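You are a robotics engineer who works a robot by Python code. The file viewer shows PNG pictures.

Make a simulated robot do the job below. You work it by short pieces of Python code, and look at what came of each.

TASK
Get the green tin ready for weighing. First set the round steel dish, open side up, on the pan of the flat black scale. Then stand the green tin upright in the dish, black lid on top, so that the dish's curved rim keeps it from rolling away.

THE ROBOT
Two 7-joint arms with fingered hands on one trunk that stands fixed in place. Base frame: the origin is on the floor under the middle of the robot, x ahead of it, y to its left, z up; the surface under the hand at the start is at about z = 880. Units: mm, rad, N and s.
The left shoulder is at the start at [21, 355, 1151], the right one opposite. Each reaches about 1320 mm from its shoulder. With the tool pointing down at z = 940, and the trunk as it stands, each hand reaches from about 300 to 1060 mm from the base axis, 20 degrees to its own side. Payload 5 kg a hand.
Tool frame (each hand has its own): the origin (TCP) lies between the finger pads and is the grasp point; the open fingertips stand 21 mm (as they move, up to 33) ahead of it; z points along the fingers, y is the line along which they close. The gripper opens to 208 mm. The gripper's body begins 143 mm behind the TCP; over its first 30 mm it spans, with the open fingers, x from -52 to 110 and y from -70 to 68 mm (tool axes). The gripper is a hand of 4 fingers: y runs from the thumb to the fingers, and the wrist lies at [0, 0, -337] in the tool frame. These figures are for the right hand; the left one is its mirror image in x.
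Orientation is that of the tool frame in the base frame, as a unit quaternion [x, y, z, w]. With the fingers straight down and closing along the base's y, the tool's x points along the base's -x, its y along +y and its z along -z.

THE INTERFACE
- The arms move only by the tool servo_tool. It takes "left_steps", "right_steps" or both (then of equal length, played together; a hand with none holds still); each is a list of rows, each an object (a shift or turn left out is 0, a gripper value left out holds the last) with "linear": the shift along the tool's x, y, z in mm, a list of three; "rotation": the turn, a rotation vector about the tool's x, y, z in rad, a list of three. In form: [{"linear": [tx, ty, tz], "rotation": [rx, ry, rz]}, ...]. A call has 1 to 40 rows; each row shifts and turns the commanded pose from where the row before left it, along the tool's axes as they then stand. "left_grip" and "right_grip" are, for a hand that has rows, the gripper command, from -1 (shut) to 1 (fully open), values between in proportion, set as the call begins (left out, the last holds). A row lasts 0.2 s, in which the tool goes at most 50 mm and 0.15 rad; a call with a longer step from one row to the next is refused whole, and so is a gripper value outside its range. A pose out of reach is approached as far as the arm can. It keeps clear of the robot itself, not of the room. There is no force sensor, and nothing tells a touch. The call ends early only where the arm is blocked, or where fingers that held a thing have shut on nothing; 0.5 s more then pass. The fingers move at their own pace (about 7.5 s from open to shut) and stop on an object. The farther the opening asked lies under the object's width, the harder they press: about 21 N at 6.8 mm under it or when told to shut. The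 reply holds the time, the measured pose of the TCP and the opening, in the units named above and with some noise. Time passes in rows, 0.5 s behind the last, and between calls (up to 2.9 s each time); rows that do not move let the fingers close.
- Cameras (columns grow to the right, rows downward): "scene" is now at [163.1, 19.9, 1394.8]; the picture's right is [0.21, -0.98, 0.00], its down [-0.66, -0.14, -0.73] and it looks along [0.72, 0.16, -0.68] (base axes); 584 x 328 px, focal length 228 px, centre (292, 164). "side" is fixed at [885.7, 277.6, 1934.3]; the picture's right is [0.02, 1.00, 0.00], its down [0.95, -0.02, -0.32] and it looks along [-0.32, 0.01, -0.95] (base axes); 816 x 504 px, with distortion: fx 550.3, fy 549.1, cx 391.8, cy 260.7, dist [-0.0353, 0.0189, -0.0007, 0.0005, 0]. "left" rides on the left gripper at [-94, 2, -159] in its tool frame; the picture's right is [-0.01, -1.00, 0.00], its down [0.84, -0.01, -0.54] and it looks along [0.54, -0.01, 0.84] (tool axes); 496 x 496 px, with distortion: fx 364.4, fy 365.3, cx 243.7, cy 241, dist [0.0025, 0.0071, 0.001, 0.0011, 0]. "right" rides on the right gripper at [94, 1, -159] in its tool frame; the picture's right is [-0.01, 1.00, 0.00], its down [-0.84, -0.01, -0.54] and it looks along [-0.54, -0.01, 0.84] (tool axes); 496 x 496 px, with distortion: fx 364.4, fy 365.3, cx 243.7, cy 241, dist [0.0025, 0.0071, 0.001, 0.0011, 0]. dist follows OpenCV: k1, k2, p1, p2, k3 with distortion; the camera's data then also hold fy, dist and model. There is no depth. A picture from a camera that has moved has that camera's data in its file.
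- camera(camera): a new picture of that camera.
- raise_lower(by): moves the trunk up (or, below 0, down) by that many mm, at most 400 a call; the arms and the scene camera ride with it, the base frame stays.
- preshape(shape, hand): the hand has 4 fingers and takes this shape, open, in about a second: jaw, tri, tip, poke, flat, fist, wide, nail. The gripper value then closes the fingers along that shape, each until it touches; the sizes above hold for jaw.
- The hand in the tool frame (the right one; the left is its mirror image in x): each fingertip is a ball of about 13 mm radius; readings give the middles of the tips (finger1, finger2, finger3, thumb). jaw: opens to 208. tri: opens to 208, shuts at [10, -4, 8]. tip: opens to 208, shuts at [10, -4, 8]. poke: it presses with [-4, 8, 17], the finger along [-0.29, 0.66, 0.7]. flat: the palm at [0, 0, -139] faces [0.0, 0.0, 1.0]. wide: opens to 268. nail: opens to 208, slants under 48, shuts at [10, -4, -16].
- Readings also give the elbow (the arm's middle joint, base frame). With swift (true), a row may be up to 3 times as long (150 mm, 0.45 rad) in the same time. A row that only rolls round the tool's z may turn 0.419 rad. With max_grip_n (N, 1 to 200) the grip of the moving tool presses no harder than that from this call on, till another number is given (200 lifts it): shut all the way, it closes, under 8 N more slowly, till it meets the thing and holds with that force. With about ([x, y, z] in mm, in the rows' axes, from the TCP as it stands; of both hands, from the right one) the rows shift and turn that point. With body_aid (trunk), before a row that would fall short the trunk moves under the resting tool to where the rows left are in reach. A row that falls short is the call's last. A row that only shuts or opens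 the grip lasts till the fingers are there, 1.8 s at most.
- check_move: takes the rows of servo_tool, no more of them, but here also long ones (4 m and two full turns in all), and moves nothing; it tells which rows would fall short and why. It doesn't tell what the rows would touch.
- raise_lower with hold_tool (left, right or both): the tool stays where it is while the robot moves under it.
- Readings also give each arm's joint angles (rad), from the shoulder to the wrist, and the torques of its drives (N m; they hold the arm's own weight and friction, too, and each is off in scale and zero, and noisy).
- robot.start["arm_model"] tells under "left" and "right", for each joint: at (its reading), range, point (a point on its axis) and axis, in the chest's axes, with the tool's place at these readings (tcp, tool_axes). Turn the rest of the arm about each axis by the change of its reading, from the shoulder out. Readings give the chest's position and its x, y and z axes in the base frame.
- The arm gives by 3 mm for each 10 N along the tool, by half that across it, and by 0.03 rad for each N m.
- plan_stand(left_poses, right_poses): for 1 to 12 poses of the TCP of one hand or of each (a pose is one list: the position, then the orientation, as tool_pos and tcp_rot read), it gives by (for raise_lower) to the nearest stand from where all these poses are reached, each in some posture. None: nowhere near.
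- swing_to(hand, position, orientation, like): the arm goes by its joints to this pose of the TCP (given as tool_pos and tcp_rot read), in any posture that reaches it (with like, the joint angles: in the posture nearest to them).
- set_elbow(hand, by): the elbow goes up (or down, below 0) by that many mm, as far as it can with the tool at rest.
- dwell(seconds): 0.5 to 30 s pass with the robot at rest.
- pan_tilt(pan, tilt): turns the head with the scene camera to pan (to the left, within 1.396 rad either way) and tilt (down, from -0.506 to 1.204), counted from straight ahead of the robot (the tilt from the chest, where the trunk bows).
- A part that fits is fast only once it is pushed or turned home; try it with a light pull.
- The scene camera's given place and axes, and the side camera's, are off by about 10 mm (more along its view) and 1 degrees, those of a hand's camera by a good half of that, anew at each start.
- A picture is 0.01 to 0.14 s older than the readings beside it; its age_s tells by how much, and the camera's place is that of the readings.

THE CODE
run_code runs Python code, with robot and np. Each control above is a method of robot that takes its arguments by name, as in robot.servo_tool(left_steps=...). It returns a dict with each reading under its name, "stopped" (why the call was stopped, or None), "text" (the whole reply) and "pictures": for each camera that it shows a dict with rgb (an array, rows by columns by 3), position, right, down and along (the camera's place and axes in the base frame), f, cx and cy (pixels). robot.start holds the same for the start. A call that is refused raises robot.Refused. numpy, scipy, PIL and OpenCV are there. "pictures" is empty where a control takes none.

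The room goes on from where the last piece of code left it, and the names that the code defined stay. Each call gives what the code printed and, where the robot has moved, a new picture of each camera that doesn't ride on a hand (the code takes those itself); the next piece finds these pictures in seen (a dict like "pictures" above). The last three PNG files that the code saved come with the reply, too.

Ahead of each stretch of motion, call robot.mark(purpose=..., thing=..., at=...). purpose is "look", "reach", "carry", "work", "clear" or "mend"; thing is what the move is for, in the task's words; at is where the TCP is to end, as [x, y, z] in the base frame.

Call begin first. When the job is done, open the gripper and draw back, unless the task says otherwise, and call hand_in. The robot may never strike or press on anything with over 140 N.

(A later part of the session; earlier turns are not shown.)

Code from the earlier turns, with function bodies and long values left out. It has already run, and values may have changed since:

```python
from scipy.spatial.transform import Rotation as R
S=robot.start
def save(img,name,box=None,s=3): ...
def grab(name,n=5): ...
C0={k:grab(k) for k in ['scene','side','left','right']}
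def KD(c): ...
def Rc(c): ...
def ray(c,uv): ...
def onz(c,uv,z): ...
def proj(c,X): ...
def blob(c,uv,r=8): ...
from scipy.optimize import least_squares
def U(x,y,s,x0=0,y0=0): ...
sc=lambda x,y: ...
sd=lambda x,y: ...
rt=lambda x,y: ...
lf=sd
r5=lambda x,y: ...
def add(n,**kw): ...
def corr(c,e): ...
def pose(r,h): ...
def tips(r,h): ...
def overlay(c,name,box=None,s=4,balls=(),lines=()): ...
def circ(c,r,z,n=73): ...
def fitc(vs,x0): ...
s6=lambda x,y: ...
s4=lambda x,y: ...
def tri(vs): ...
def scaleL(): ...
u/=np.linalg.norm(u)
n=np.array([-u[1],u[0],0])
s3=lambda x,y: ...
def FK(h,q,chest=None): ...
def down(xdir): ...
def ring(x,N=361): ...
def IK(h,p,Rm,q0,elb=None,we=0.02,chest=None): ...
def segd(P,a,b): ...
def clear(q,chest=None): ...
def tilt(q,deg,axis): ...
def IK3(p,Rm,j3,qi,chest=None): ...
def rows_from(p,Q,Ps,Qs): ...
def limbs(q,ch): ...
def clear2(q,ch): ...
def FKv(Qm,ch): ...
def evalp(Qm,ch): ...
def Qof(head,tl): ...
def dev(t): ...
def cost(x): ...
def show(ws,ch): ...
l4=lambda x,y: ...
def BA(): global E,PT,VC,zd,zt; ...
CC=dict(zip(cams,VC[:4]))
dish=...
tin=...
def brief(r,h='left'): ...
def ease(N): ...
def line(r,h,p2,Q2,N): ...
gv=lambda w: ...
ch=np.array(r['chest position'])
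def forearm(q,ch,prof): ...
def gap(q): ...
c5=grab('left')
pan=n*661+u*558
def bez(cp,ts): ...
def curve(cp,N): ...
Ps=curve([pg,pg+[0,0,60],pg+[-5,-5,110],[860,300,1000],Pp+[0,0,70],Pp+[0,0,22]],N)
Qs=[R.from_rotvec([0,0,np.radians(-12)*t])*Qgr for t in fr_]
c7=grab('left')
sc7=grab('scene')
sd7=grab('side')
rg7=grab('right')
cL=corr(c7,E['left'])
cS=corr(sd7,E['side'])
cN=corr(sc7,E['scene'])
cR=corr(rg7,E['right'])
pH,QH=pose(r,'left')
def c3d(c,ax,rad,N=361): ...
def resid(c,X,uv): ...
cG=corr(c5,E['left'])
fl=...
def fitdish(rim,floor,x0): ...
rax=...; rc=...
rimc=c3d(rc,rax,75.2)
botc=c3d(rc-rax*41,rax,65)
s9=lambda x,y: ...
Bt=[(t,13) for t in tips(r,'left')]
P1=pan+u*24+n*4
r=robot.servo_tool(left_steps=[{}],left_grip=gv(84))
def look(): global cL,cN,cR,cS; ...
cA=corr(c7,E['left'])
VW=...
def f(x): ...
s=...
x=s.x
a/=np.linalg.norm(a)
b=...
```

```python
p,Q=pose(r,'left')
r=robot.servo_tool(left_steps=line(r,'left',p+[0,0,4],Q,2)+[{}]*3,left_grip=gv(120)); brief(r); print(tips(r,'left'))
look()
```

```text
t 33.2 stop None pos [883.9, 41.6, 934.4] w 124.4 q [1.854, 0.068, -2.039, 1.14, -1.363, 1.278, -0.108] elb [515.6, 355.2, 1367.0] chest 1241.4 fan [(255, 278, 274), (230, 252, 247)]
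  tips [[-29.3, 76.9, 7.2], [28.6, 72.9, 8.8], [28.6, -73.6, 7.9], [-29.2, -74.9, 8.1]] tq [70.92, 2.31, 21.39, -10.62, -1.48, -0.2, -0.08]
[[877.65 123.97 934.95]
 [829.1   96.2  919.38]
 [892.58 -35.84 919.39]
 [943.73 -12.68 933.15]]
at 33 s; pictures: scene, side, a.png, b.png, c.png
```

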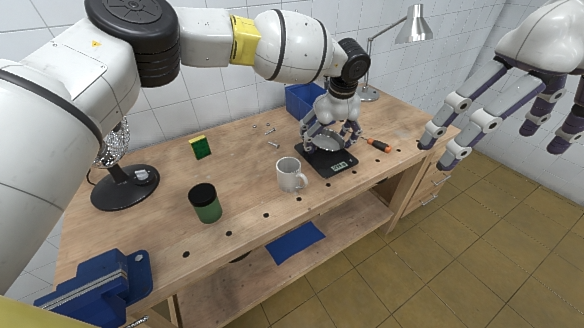

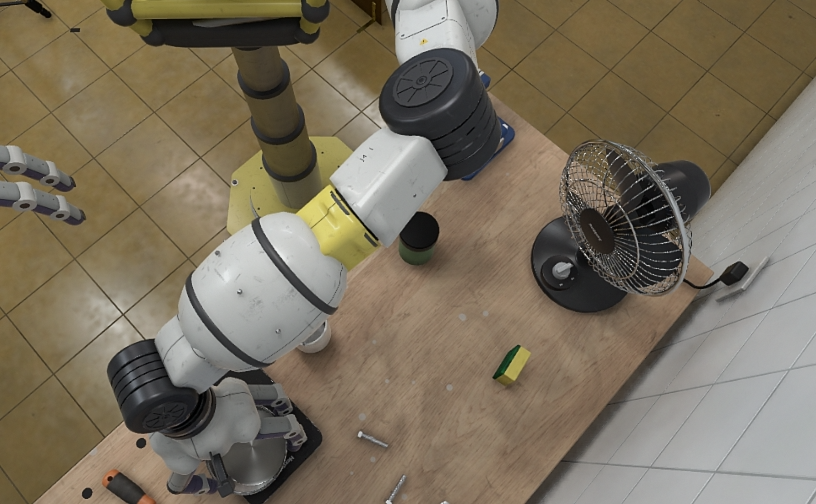

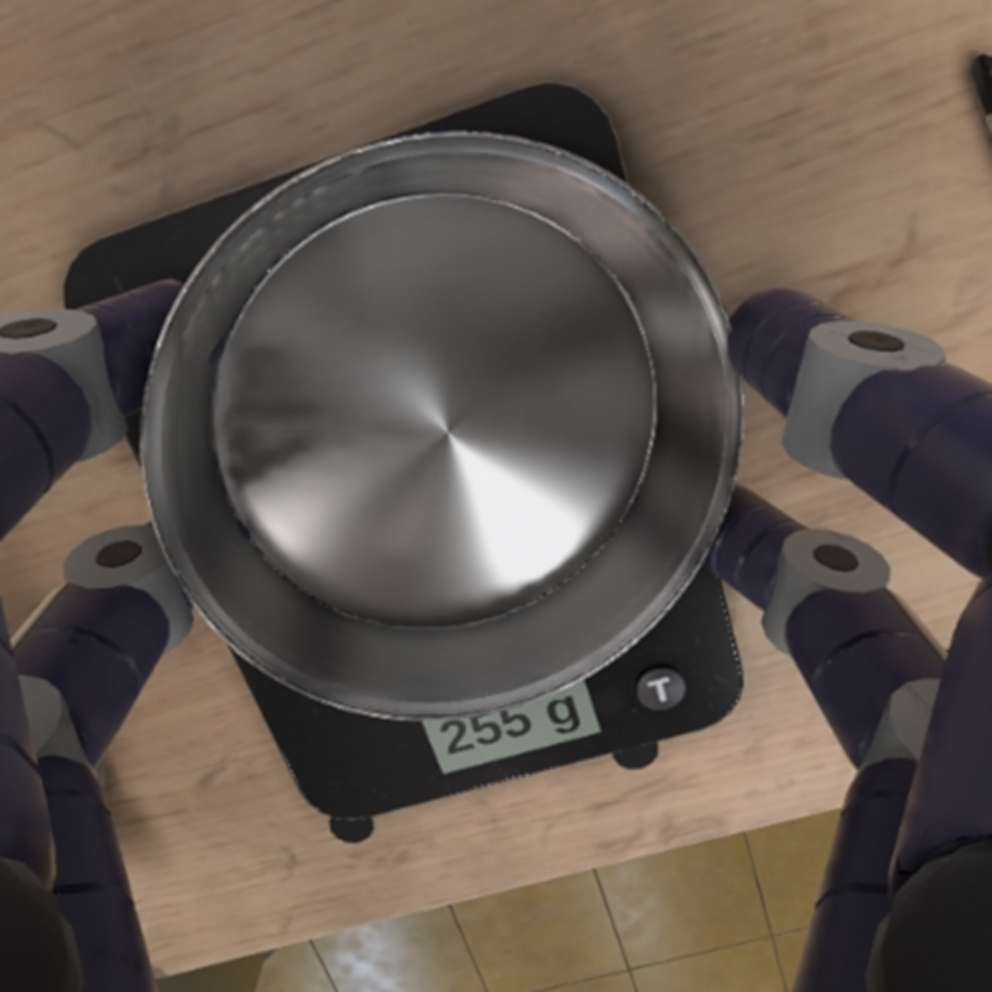

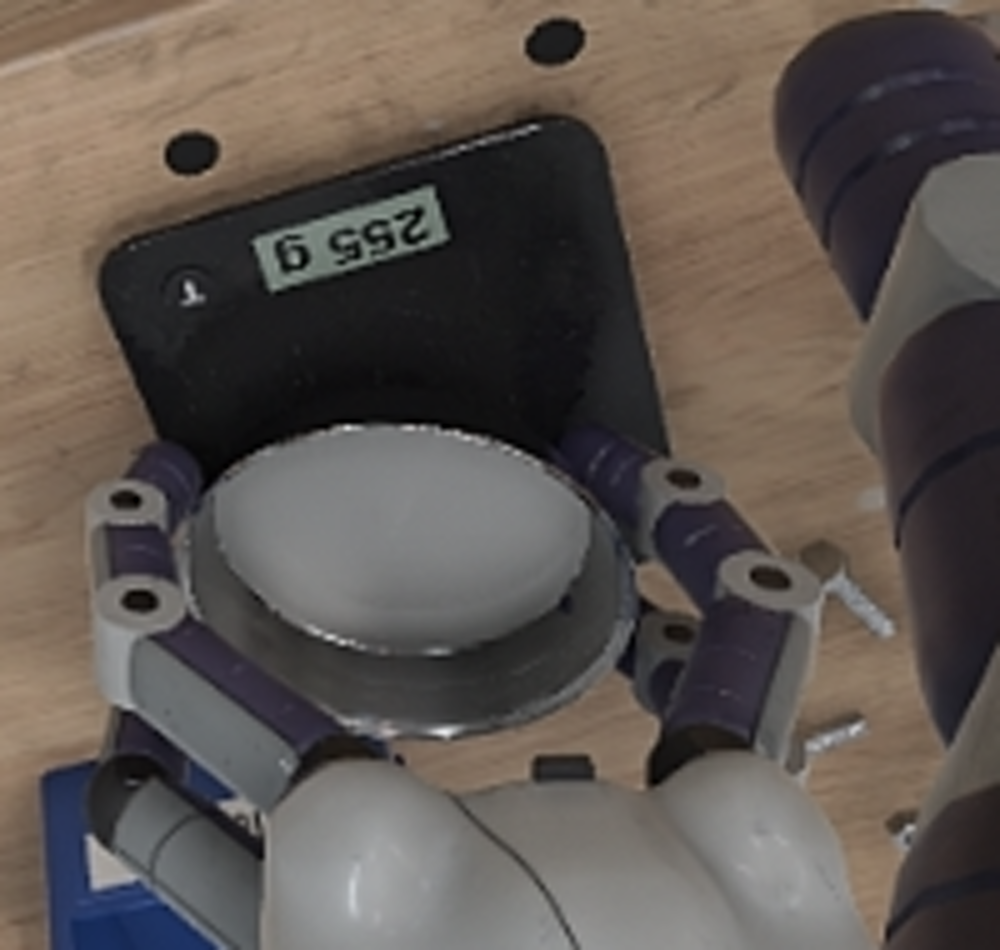

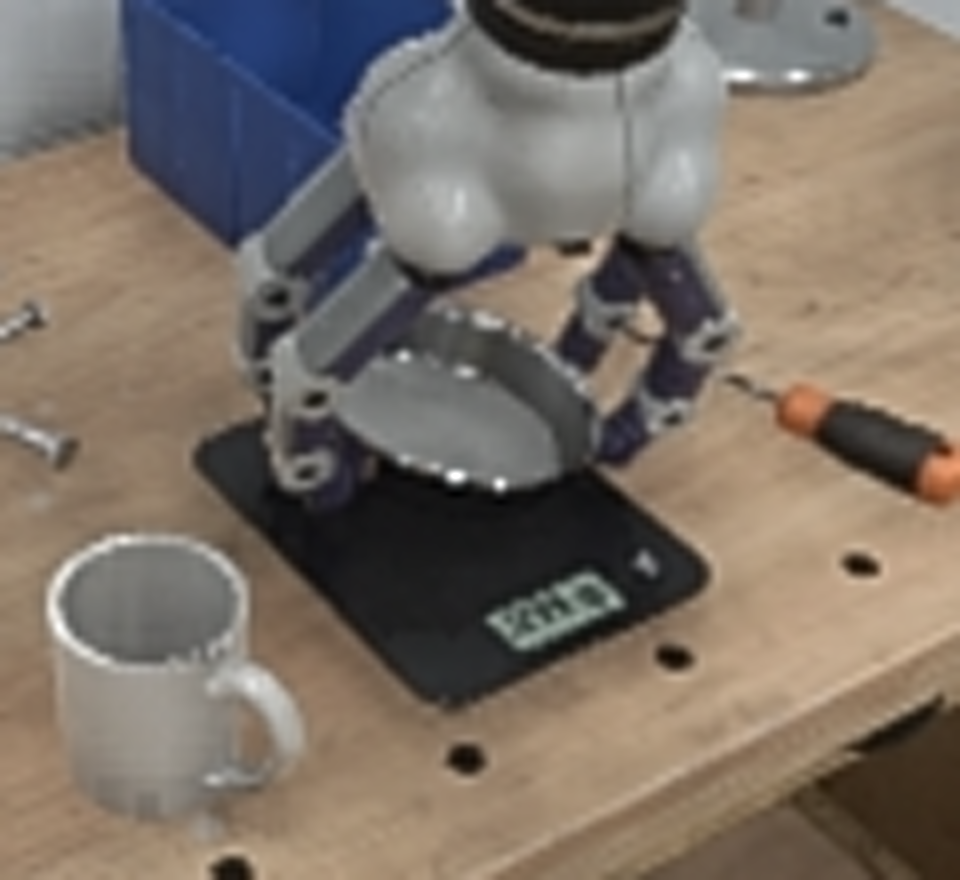

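```python
def fitrim(vs,x0):
    def f(x):
        o=[]
        for c,uv in vs: o+=resid(c,c3d(x[:3],np.r_[x[3:5],1],x[5]),uv)
        return np.array(o)
    s=least_squares(f,x0,x_scale=[1,1,1,.01,.01,1]); a=np.r_[s.x[3:5],1];a/=np.linalg.norm(a)
    print('rim',s.x[:3],'r',s.x[5],'n,u',s.x[:3]@n,s.x[:3]@u,'axis',a,np.degrees(np.arccos(a[2])),'rms',np.sqrt(np.mean(s.fun**2))); return s.x[:3],a
b5=lambda x,y:U(x,y,5,270,240); c8=lambda x,y:U(x,y,8,270,90)
c_,a=fitrim([(cL,[lf(*p) for p in [(455,130),(141,435),(745,405),(420,719),(250,205),(660,210),(230,645),(650,625)]]),(cR,[b5(*p) for p in [(385,422),(182,560),(637,600),(440,740),(260,445),(540,455),(560,705)]])],[880,50,945,.1,-.2,75])
b=c3d(c_-a*32,a,64); lowp=b[b[:,2].argmin()]; fin=lowp-a*[1,1,0]/np.linalg.norm(a[:2])*64; print(lowp,fin@n,fin@u)
sh=(pan-fin)*[1,1,0]; print(sh)
if np.linalg.norm(sh)<25:
    p,Q=pose(r,'left'); P2=p+sh; P2[2]=929.5
    robot.mark(purpose='mend',thing='round steel dish',at=P2.round().tolist())
    r=robot.servo_tool(left_steps=line(r,'left',p+sh,Q,4)); brief(r)
    r=robot.servo_tool(left_steps=line(r,'left',P2,Q,5)+[{}]*3,left_grip=gv(172)); brief(r)
    look()
```

```text
rim [882.96  45.35 944.89] r 75.76836627337315 n,u 667.3500062240907 579.9300336976855 axis [ 0.07 -0.2   0.98] 12.1382504429717 rms 0.6129070720727589
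[900.51  -7.66 900.15] 670.2986186424556 572.2989256652878
[-16.62   3.85  -0.  ]
t 35.3 stop None pos [866.5, 45.6, 935.0] w 121.1 q [1.873, 0.093, -2.04, 1.211, -1.372, 1.271, -0.068] elb [511.4, 369.1, 1377.5] chest 1241.4 fan [(250, 271, 268), (226, 245, 242)]
  tips [[-28.9, 76.0, 7.9], [29.0, 70.5, 7.6], [29.3, -71.1, 8.6], [-30.0, -76.8, 8.4]] tq [72.99, 4.08, 21.53, -11.2, -1.77, 0.09, 0.1]
t 38.7 stop None pos [867.2, 44.9, 928.7] w 173.5 q [1.866, 0.091, -2.042, 1.208, -1.375, 1.267, -0.066] elb [511.7, 366.7, 1376.4] chest 1241.4 fan [(249, 270, 267), (224, 244, 241)]
  tips [[-28.7, 99.2, 8.6], [28.8, 98.9, 9.6], [29.0, -99.7, 9.0], [-29.4, -98.3, 8.8]] tq [70.87, 2.46, 21.41, -9.94, -1.57, 0.09, 0.12]
at 39 s; pictures: scene, side, a.png, b.png, c.png
```

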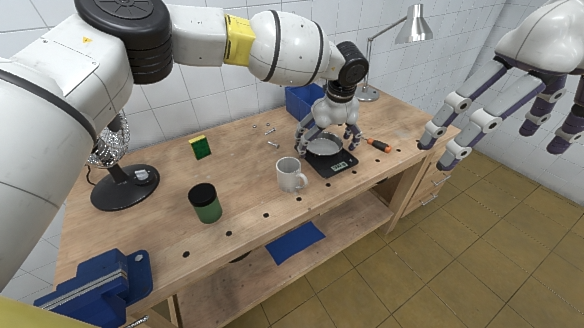

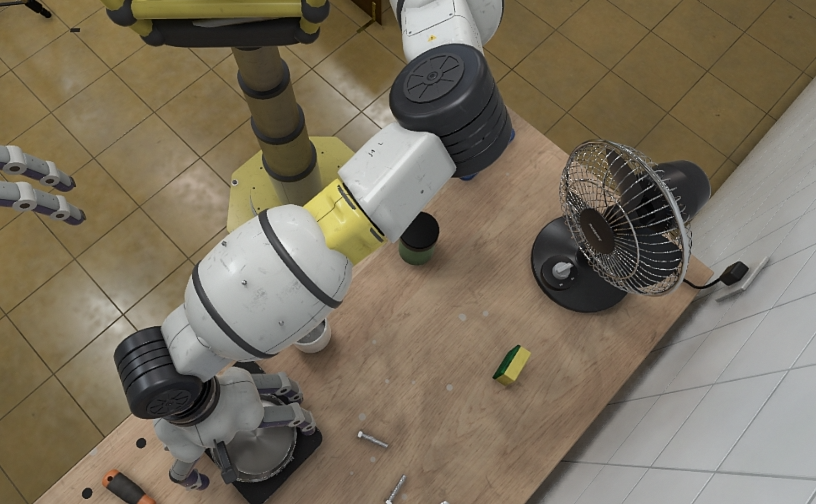

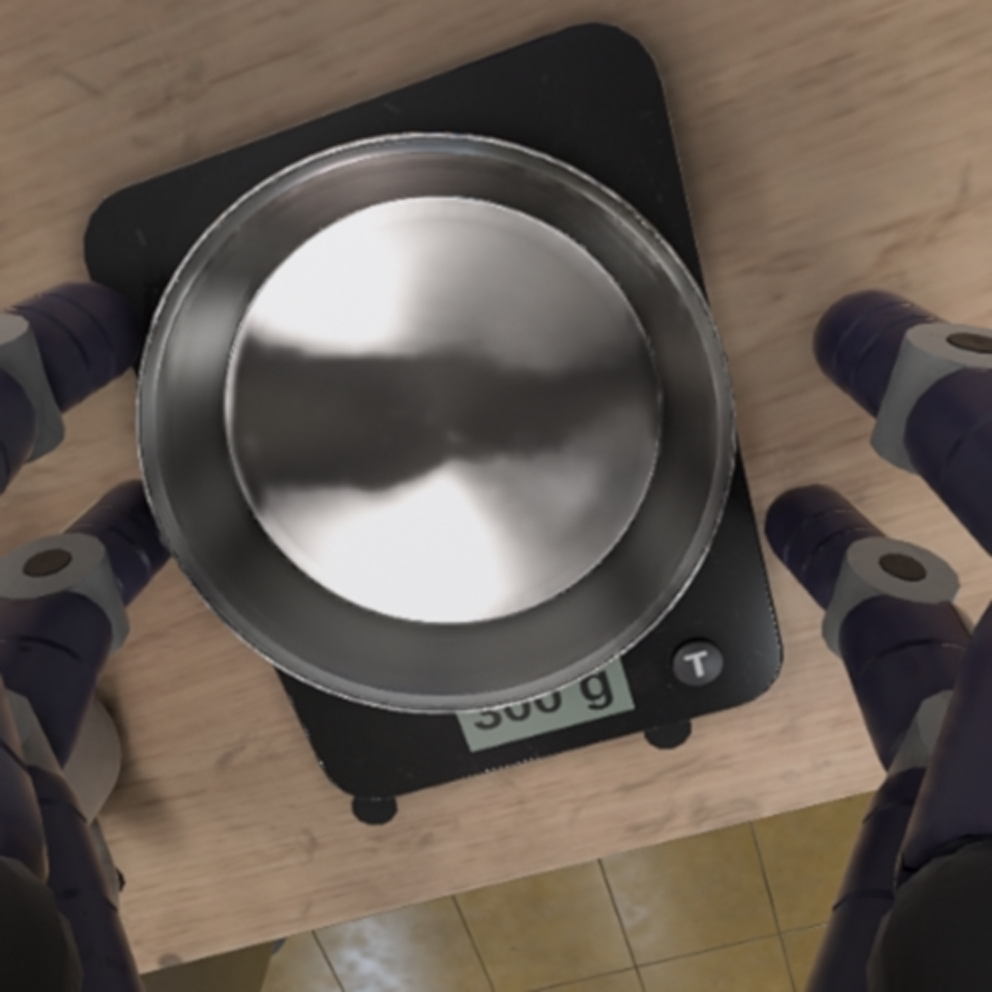

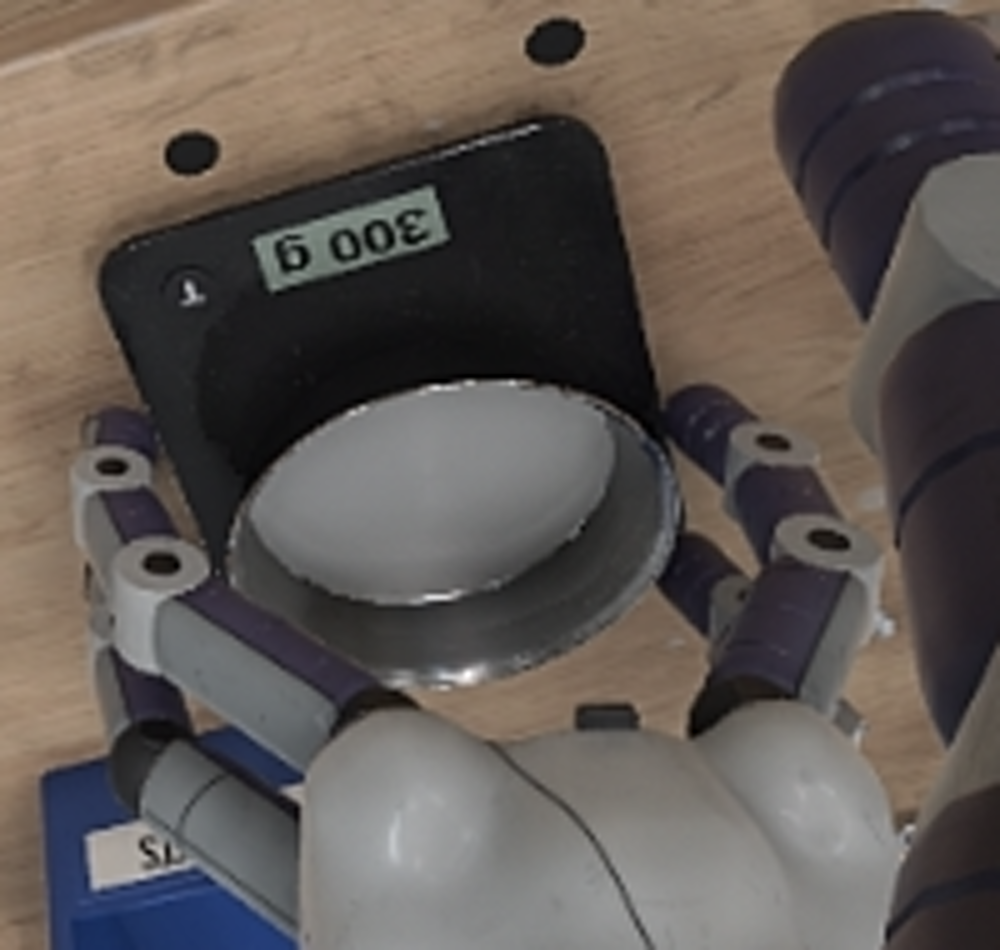

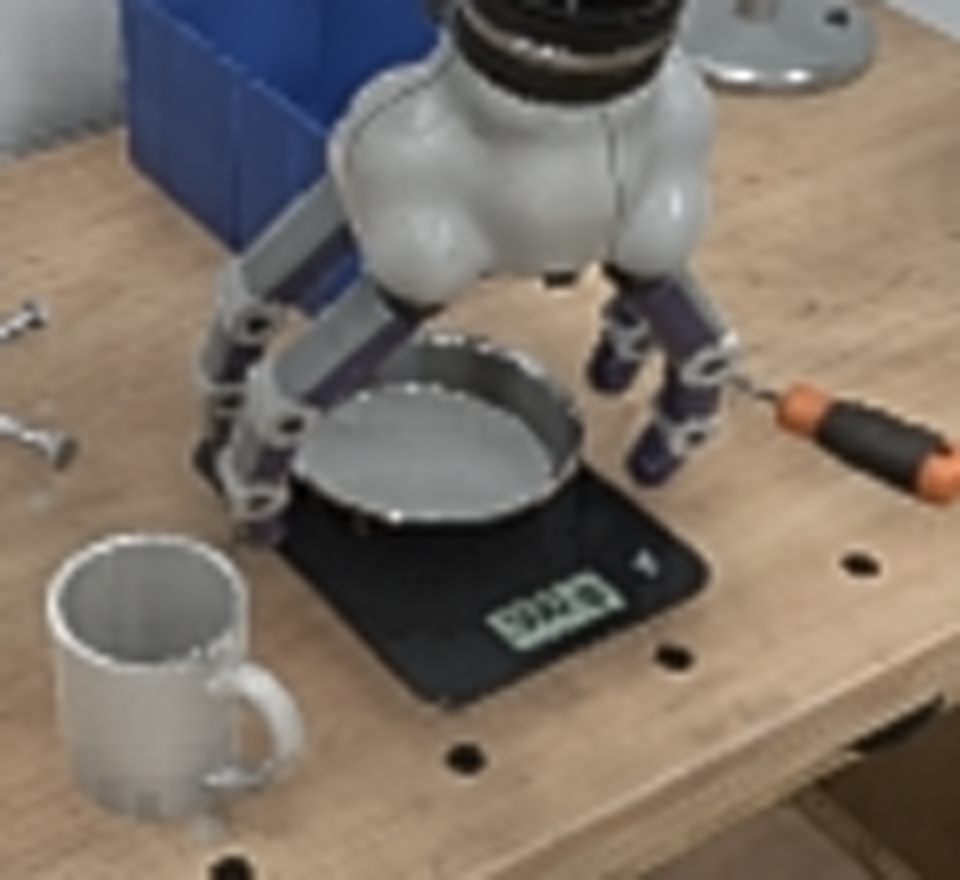

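```python
D2=fitc([(cL,[lf(*p) for p in [(430,131),(135,420),(737,425),(440,714),(230,203),(650,215),(230,630),(650,630)]]),(cR,[b5(*p) for p in [(490,378),(226,565),(683,505),(440,688),(320,430),(620,405),(600,640)]]),(cN,[c8(*p) for p in [(584,435),(460,524),(450,335)]])],[863,57,930,75])
F2=fitc([(cL,[lf(*p) for p in [(440,196),(226,410),(661,410),(448,623)]]),(cR,[b5(*p) for p in [(400,603),(615,455),(560,548),(290,570),(250,515)]]),(cN,[c8(*p) for p in [(410,386),(552,470),(500,412)]])],[863,57,900,63])
print(D2[:2]@n[:2],D2[:2]@u[:2])
q=np.array([2.03,0.199,-1.609,1.377,-1.138,1.707,2.358]); Qr=pose(r,'right')[1]
for t in np.linspace(0,1,12): q,_=IK('right',np.array([675,1,1207])*(1-t)+np.array([580,-280,1207])*t,Qr.as_matrix(),q,chest=ch)
print('right min-norm',q,r['right_joint angles'])
Qt=Qof(26,0); GT=np.array([tin[0],tin[1],950.]); p,Q=pose(r,'left')
Pc=p+Q.apply([0,9,0])+[0,0,65]
N=24; Ps=curve([Pc,Pc+[-10,10,110],[700,200,1090],GT+[0,0,170],GT+[0,0,70]],N); dv=(Qt*Q.inv()).as_rotvec(); Qs=[R.from_rotvec(dv*t)*Q for t in ease(N)]
q=np.array(r['left_joint angles'])
for i,(pp,QQ) in enumerate(zip(list(Ps)+[GT],Qs+[Qt])):
    q,_=IK('left',pp,QQ.as_matrix(),q,chest=ch)
    if i%2==0: print(pp.round(),q,FK('left',q,ch)[0][3].round(),gap(q))
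for j3 in [-2.05,-1.9,-1.75,-1.6,-1.45,-1.3]:
    q,_=IK3(GT,Qt.as_matrix(),j3,q,ch); q2,_=IK3(GT+[0,0,70],Qt.as_matrix(),j3,q,ch); print(q,FK('left',q,ch)[0][3].round(),gap(q),gap(q2))
```

```text
[863.08  55.27 938.48  75.72] rms 0.6665734223197002
[863.43  55.33 910.31  62.9 ] rms 0.34030390435502555
659.916672333337 558.9977477777074
right min-norm [ 2.08  0.77 -1.59  1.87 -1.12  1.77  2.31] [2.08, 0.771, -1.592, 1.873, -1.115, 1.775, 2.306]
[863.  53. 996.] [ 1.93  0.11 -2.01  1.21 -1.33  1.33 -0.1 ] [ 502.  379. 1408.] (227, 205)
[ 859.   57. 1016.] [ 1.95  0.12 -2.    1.22 -1.32  1.35 -0.11] [ 498.  385. 1417.] (227, 205)
[ 841.   73. 1044.] [ 1.99  0.17 -1.98  1.28 -1.29  1.38 -0.1 ] [ 489.  409. 1436.] (219, 198)
[ 807.  103. 1066.] [ 2.04  0.25 -1.97  1.4  -1.27  1.4  -0.08] [ 473.  451. 1455.] (203, 183)
[ 763.  141. 1080.] [ 2.09  0.36 -1.96  1.54 -1.25  1.41 -0.05] [ 452.  503. 1471.] (186, 174)
[ 714.  182. 1088.] [ 2.13  0.47 -1.96  1.69 -1.23  1.41 -0.02] [ 424.  558. 1479.] (176, 175)
[ 663.  225. 1091.] [ 2.17  0.59 -1.97  1.83 -1.21  1.43  0.  ] [ 392.  612. 1480.] (175, 171)
[ 613.  267. 1089.] [ 2.21  0.71 -1.97  1.96 -1.2   1.44  0.01] [ 357.  662. 1473.] (168, 168)
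[ 567.  304. 1082.] [ 2.23  0.82 -1.99  2.07 -1.19  1.45  0.02] [ 321.  706. 1459.] (159, 145)
[ 530.  334. 1066.] [ 2.25  0.92 -2.01  2.16 -1.2   1.46  0.02] [ 291.  740. 1441.] (134, 126)
[ 509.  351. 1042.] [ 2.24  0.98 -2.03  2.22 -1.23  1.45  0.02] [ 275.  759. 1423.] (114, 107)
[ 504.  355. 1023.] [ 2.22  0.99 -2.05  2.23 -1.25  1.43  0.02] [ 275.  764. 1413.] (100, 93)
[504. 355. 950.] [ 2.12  0.99 -2.11  2.26 -1.38  1.34  0.05] [ 291.  763. 1387.] (56, 48)
[ 2.08  1.   -2.05  2.26 -1.39  1.37  0.06] [ 292.  767. 1374.] (50, 43) (98, 91)
[ 1.95  1.03 -1.9   2.26 -1.42  1.45  0.07] [ 296.  775. 1339.] (35, 30) (81, 78)
[ 1.82  1.05 -1.75  2.26 -1.45  1.52  0.08] [ 299.  779. 1306.] (24, 18) (67, 64)
[ 1.69  1.05 -1.6   2.26 -1.48  1.59  0.09] [ 302.  781. 1274.] (15, 9) (54, 52)
[ 1.56  1.05 -1.45  2.26 -1.5   1.66  0.09] [ 305.  780. 1243.] (8, 2) (45, 38)
[ 1.43  1.04 -1.3   2.26 -1.53  1.73  0.1 ] [ 308.  777. 1211.] (2, 2) (33, 25)
at 39 s; pictures: none, as the robot has not moved
```

```python
robot.mark(purpose='clear',thing='round steel dish',at=Pc.round().tolist())
r=robot.servo_tool(left_steps=rows_from(p,Q,curve([p,p+Q.apply([0,9,0])+[0,0,12],Pc],5),[Q]*5)); brief(r)
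assert r['stopped'] is None
robot.mark(purpose='reach',thing='green tin',at=GT.round().tolist())
r=robot.servo_tool(left_steps=rows_from(*pose(r,'left'),Ps,Qs),left_grip=gv(100)); brief(r); print(gap(np.array(r['left_joint angles'])))
cL=corr(grab('left'),E['left']); cN=corr(grab('scene'),E['scene'])
Lt=[circ(tin,tin[3],tin[2]),circ(tin,tin[3],tin[2]-19),circ(tin,36,zt)]
overlay(cL,'a.png',None,2,[(t,13) for t in tips(r,'left')],Lt); overlay(cN,'b.png',(20,20,360,250),4,[],Lt);
```

```text
t 40.0 stop None pos [863.7, 54.4, 995.7] w 173.4 q [1.929, 0.119, -2.002, 1.222, -1.342, 1.333, -0.094] elb [503.6, 382.1, 1407.2] chest 1241.4 fan [(257, 276, 274), (234, 251, 249)]
  tips [[-28.7, 99.2, 8.6], [28.8, 98.9, 9.6], [29.0, -99.7, 9.0], [-29.4, -98.3, 8.8]] tq [69.33, 3.85, 21.15, -11.09, -1.45, -0.02, 0.04]
t 45.1 stop None pos [501.5, 352.8, 1016.2] w 100.0 q [2.206, 0.993, -2.044, 2.244, -1.269, 1.426, 0.037] elb [274.2, 765.7, 1409.7] chest 1242.5 fan [(306, 285, 172), (289, 268, 168)]
  tips [[-29.3, 62.1, 7.8], [28.8, 62.6, 7.6], [29.2, -62.2, 8.2], [-29.2, -63.2, 7.7]] tq [42.02, -15.38, 21.91, -6.87, -0.39, 0.1, 0.15]
(97, 89)
at 45 s; pictures: scene, side, a.png, b.png
```

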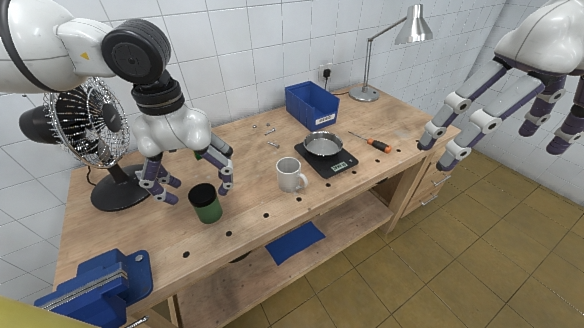

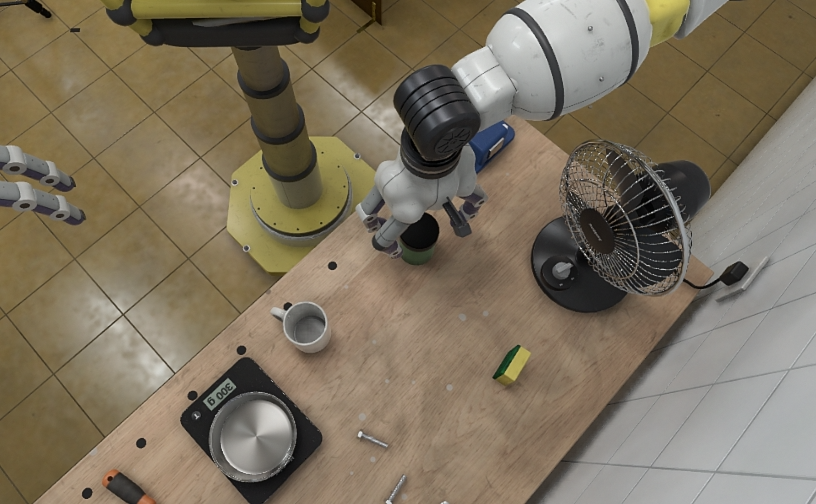

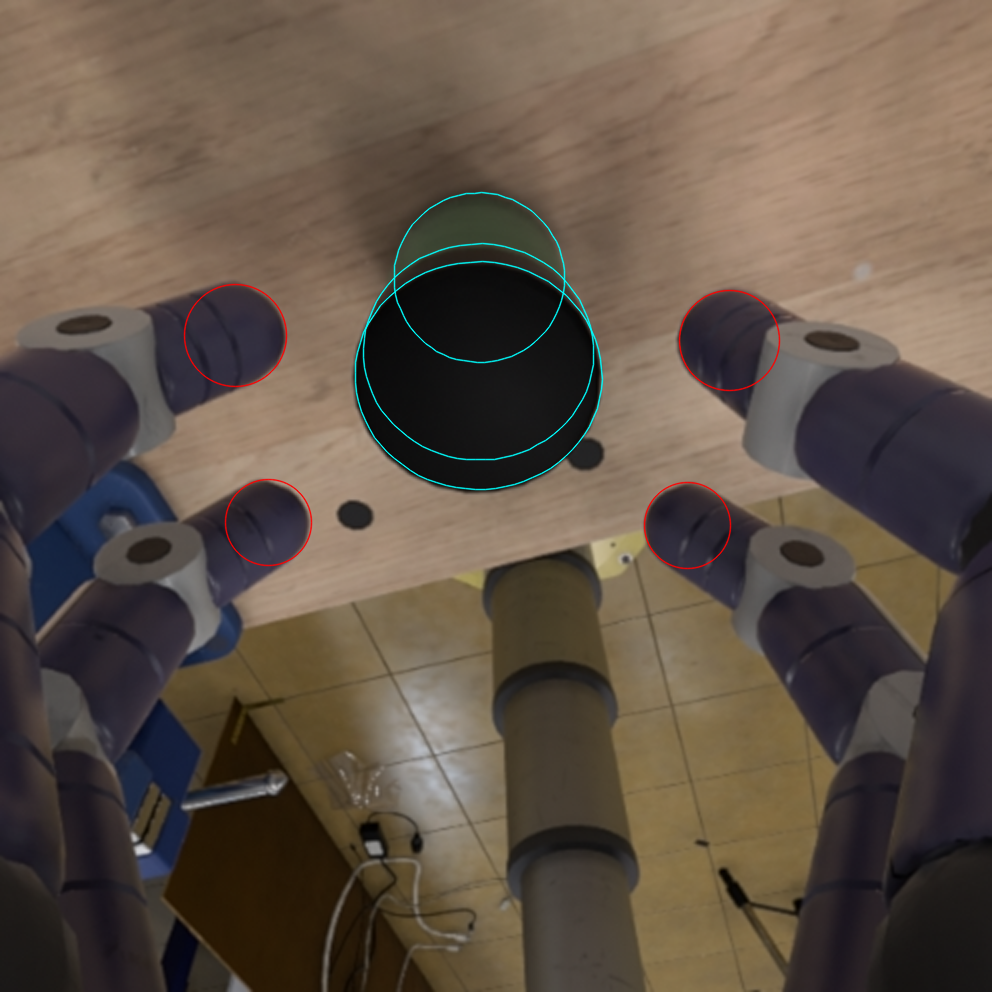

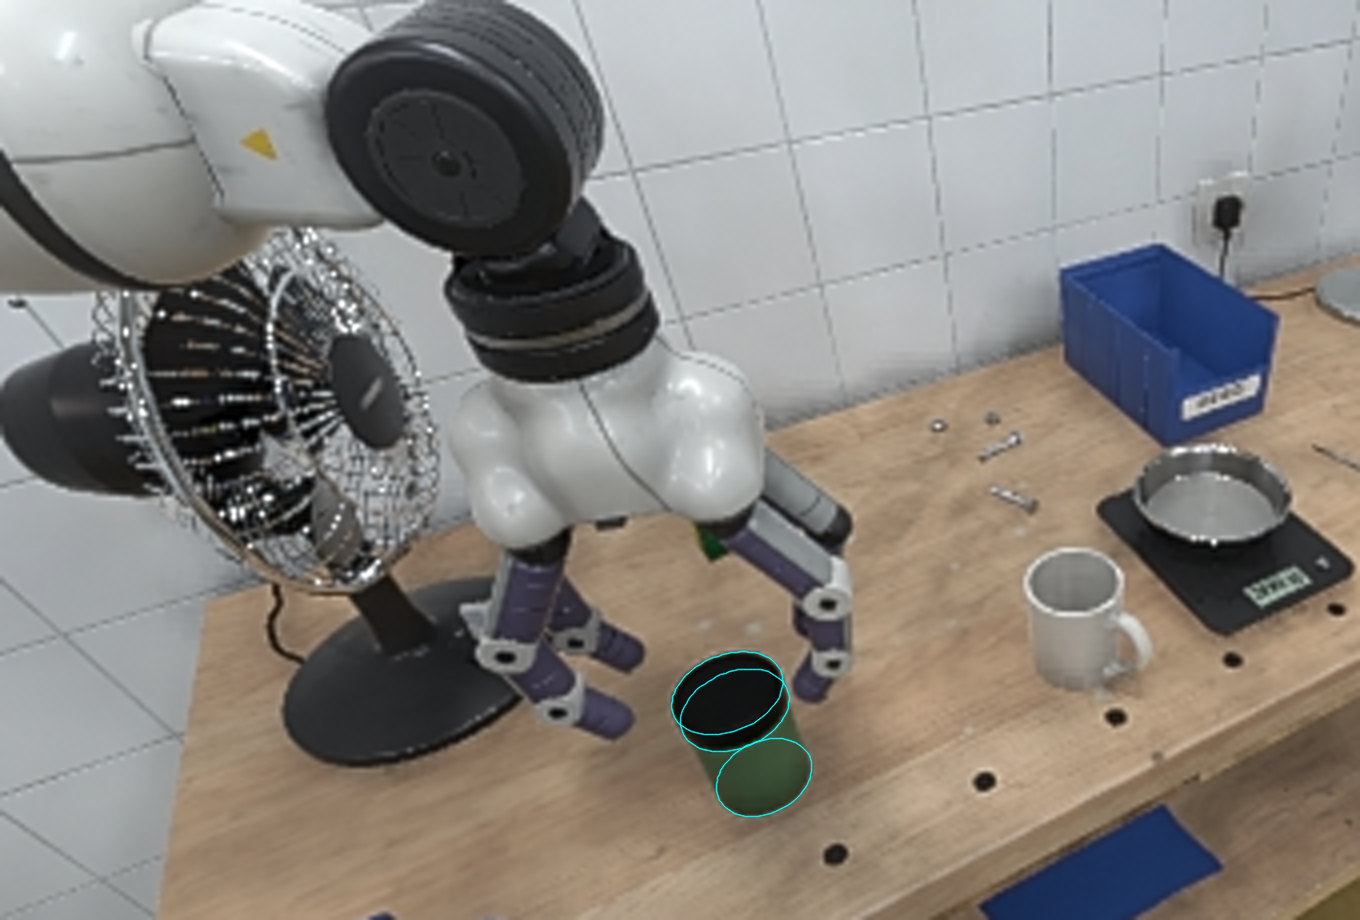

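```python
c0=C0['left']; p0,Q0=pose(S,'left'); camR=Q0.inv()*R.from_matrix(Rc(c0)); camP=np.array([-94,2,-159.])
def now():
    c=robot.camera(camera='left')['pictures']['left']; Q=R.from_matrix(Rc(c))*camR.inv(); return c['position']-Q.apply(camP),Q
p,Q=now(); print(p,np.degrees((Q*Qt.inv()).as_rotvec()),Q0.inv().apply(c0['position']-p0))
p=(p+Ps[-1])/2
r=robot.servo_tool(left_steps=rows_from(p,Qt,[p+(GT-p)*t for t in ease(7)],[Qt]*7)); brief(r)
p,Q=pose(r,'left'); print(gap(np.array(r['left_joint angles'])),p-GT,np.degrees((Q*Qt.inv()).as_rotvec()))
if r['stopped'] is None and np.linalg.norm((p-GT)[:2])<4:
    r=robot.servo_tool(left_steps=[{},{}],left_grip=gv(40),max_grip_n=18); brief(r)
cL=corr(grab('left'),E['left']); cN=corr(grab('scene'),E['scene'])
overlay(cL,'a.png',None,2,[(t,13) for t in tips(r,'left')],Lt); overlay(cN,'b.png',(120,120,280,250),7,[],Lt);
```

```text
[ 502.52  353.34 1017.21] [ 0.06 -0.31  0.22] [ -96.05    3.45 -158.6 ]
t 47.0 stop None pos [503.7, 355.1, 950.2] w 100.0 q [2.135, 0.984, -2.119, 2.265, -1.377, 1.335, 0.061] elb [289.7, 760.9, 1387.8] chest 1241.8 fan [(289, 262, 132), (272, 245, 126)]
  tips [[-29.3, 62.1, 7.8], [28.8, 62.6, 7.6], [29.2, -62.2, 8.2], [-29.2, -63.2, 7.7]] tq [42.45, -13.35, 22.64, -4.25, -0.41, -0.02, 0.27]
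(58, 49) [-0.49  0.47  0.2 ] [ 0.14 -0.09  0.24]
t 49.3 stop None pos [504.0, 355.3, 950.3] w 50.6 q [2.135, 0.984, -2.117, 2.265, -1.377, 1.335, 0.061] elb [289.7, 760.9, 1387.8] chest 1241.8 fan [(288, 262, 133), (272, 245, 126)]
  tips [[-28.8, 35.3, 6.6], [28.9, 34.3, 7.0], [28.8, -34.7, 6.4], [-30.3, -35.4, 6.5]] tq [43.4, -13.75, 23.36, -4.71, -0.29, 0.1, 0.12]
at 49 s; pictures: scene, side, a.png, b.png
```

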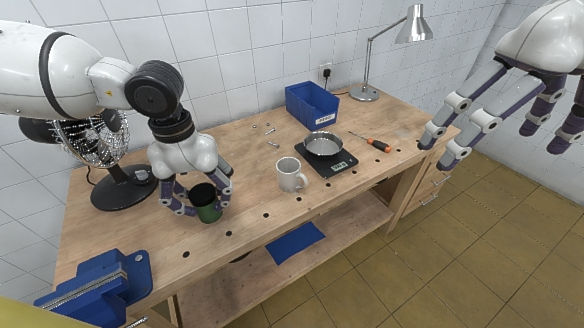

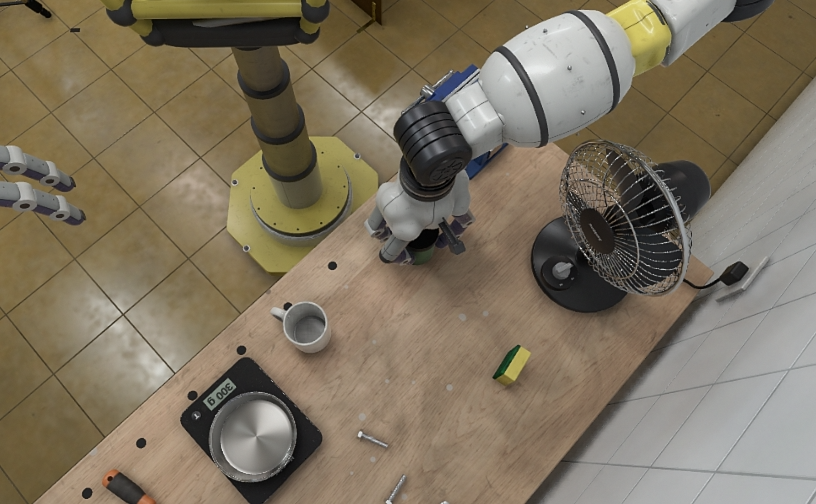

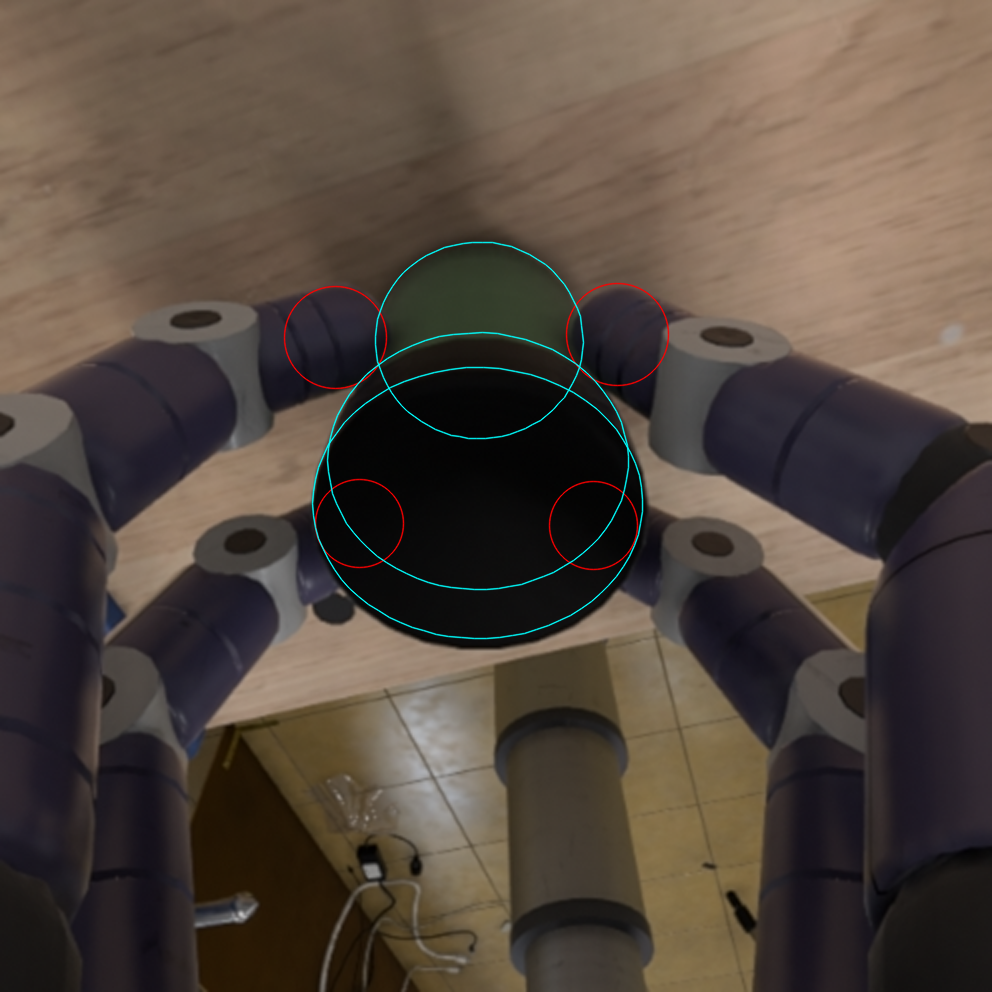

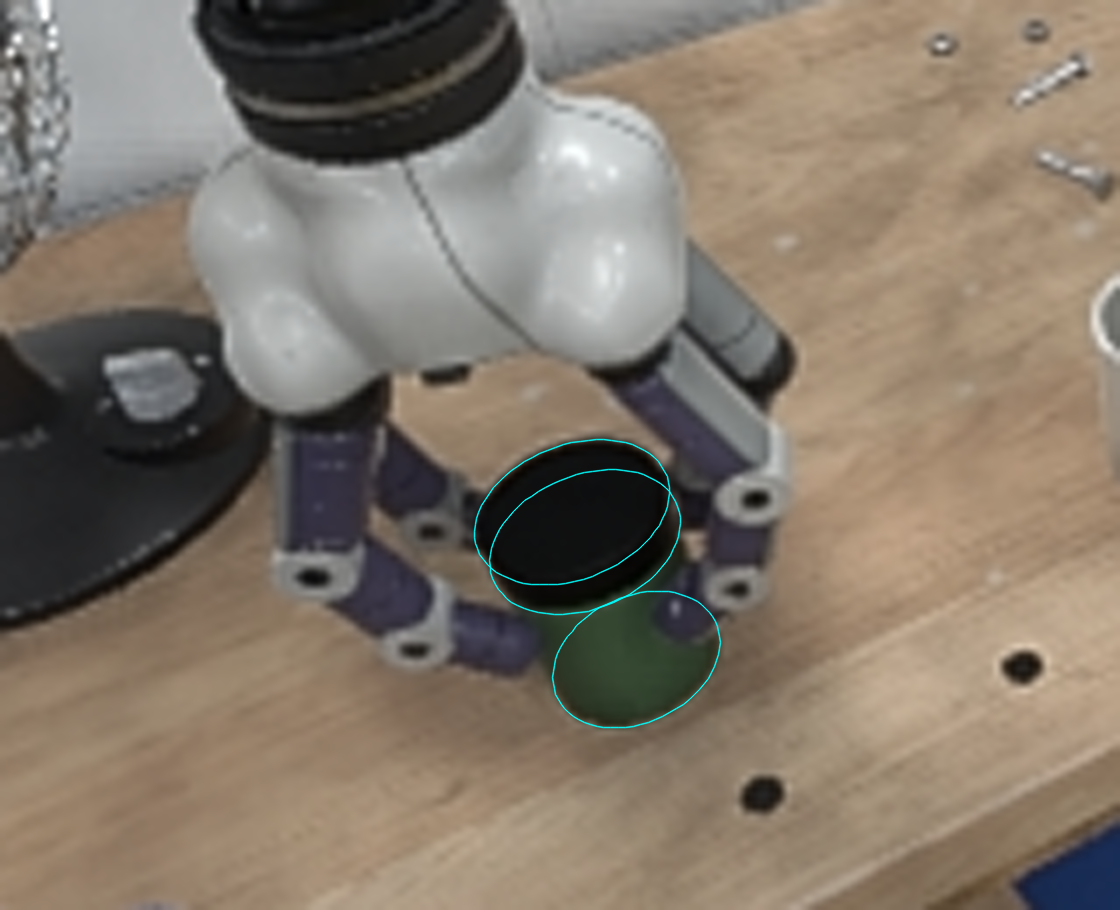

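```python
pT,QT=pose(r,'left'); Lt_t=[QT.inv().apply(L_-pT) for L_ in Lt]; base_t=QT.inv().apply(np.array([tin[0],tin[1],zt])-pT); cT=cL
PD=np.array([863.3,55.3,910.3])-QT.apply(base_t); print(PD)
robot.mark(purpose='carry',thing='green tin',at=PD.round().tolist())
r=robot.servo_tool(left_steps=rows_from(pT,QT,curve([pT,pT+[0,0,40],pT+[15,-4,70]],7),[QT]*7)); brief(r)
cL=corr(grab('left'),E['left']); cN=corr(grab('scene'),E['scene']); p,Q=pose(r,'left'); Ln=[p+Q.apply(L_) for L_ in Lt_t]
overlay(cL,'a.png',None,2,[],Ln); overlay(cN,'b.png',(120,100,280,230),7,[],Ln);
```

```text
[863.11  55.97 981.51]
t 51.7 stop None pos [519.5, 349.1, 1018.2] w 50.6 q [2.208, 0.963, -2.054, 2.203, -1.257, 1.417, 0.016] elb [284.7, 753.7, 1417.7] chest 1241.6 fan [(301, 279, 172), (284, 262, 166)]
  tips [[-28.8, 35.3, 6.6], [28.9, 34.3, 7.0], [28.8, -34.7, 6.4], [-30.3, -35.4, 6.5]] tq [44.37, -15.64, 22.95, -7.32, -0.32, 0.1, 0.04]
at 52 s; pictures: scene, side, a.png, b.png
```

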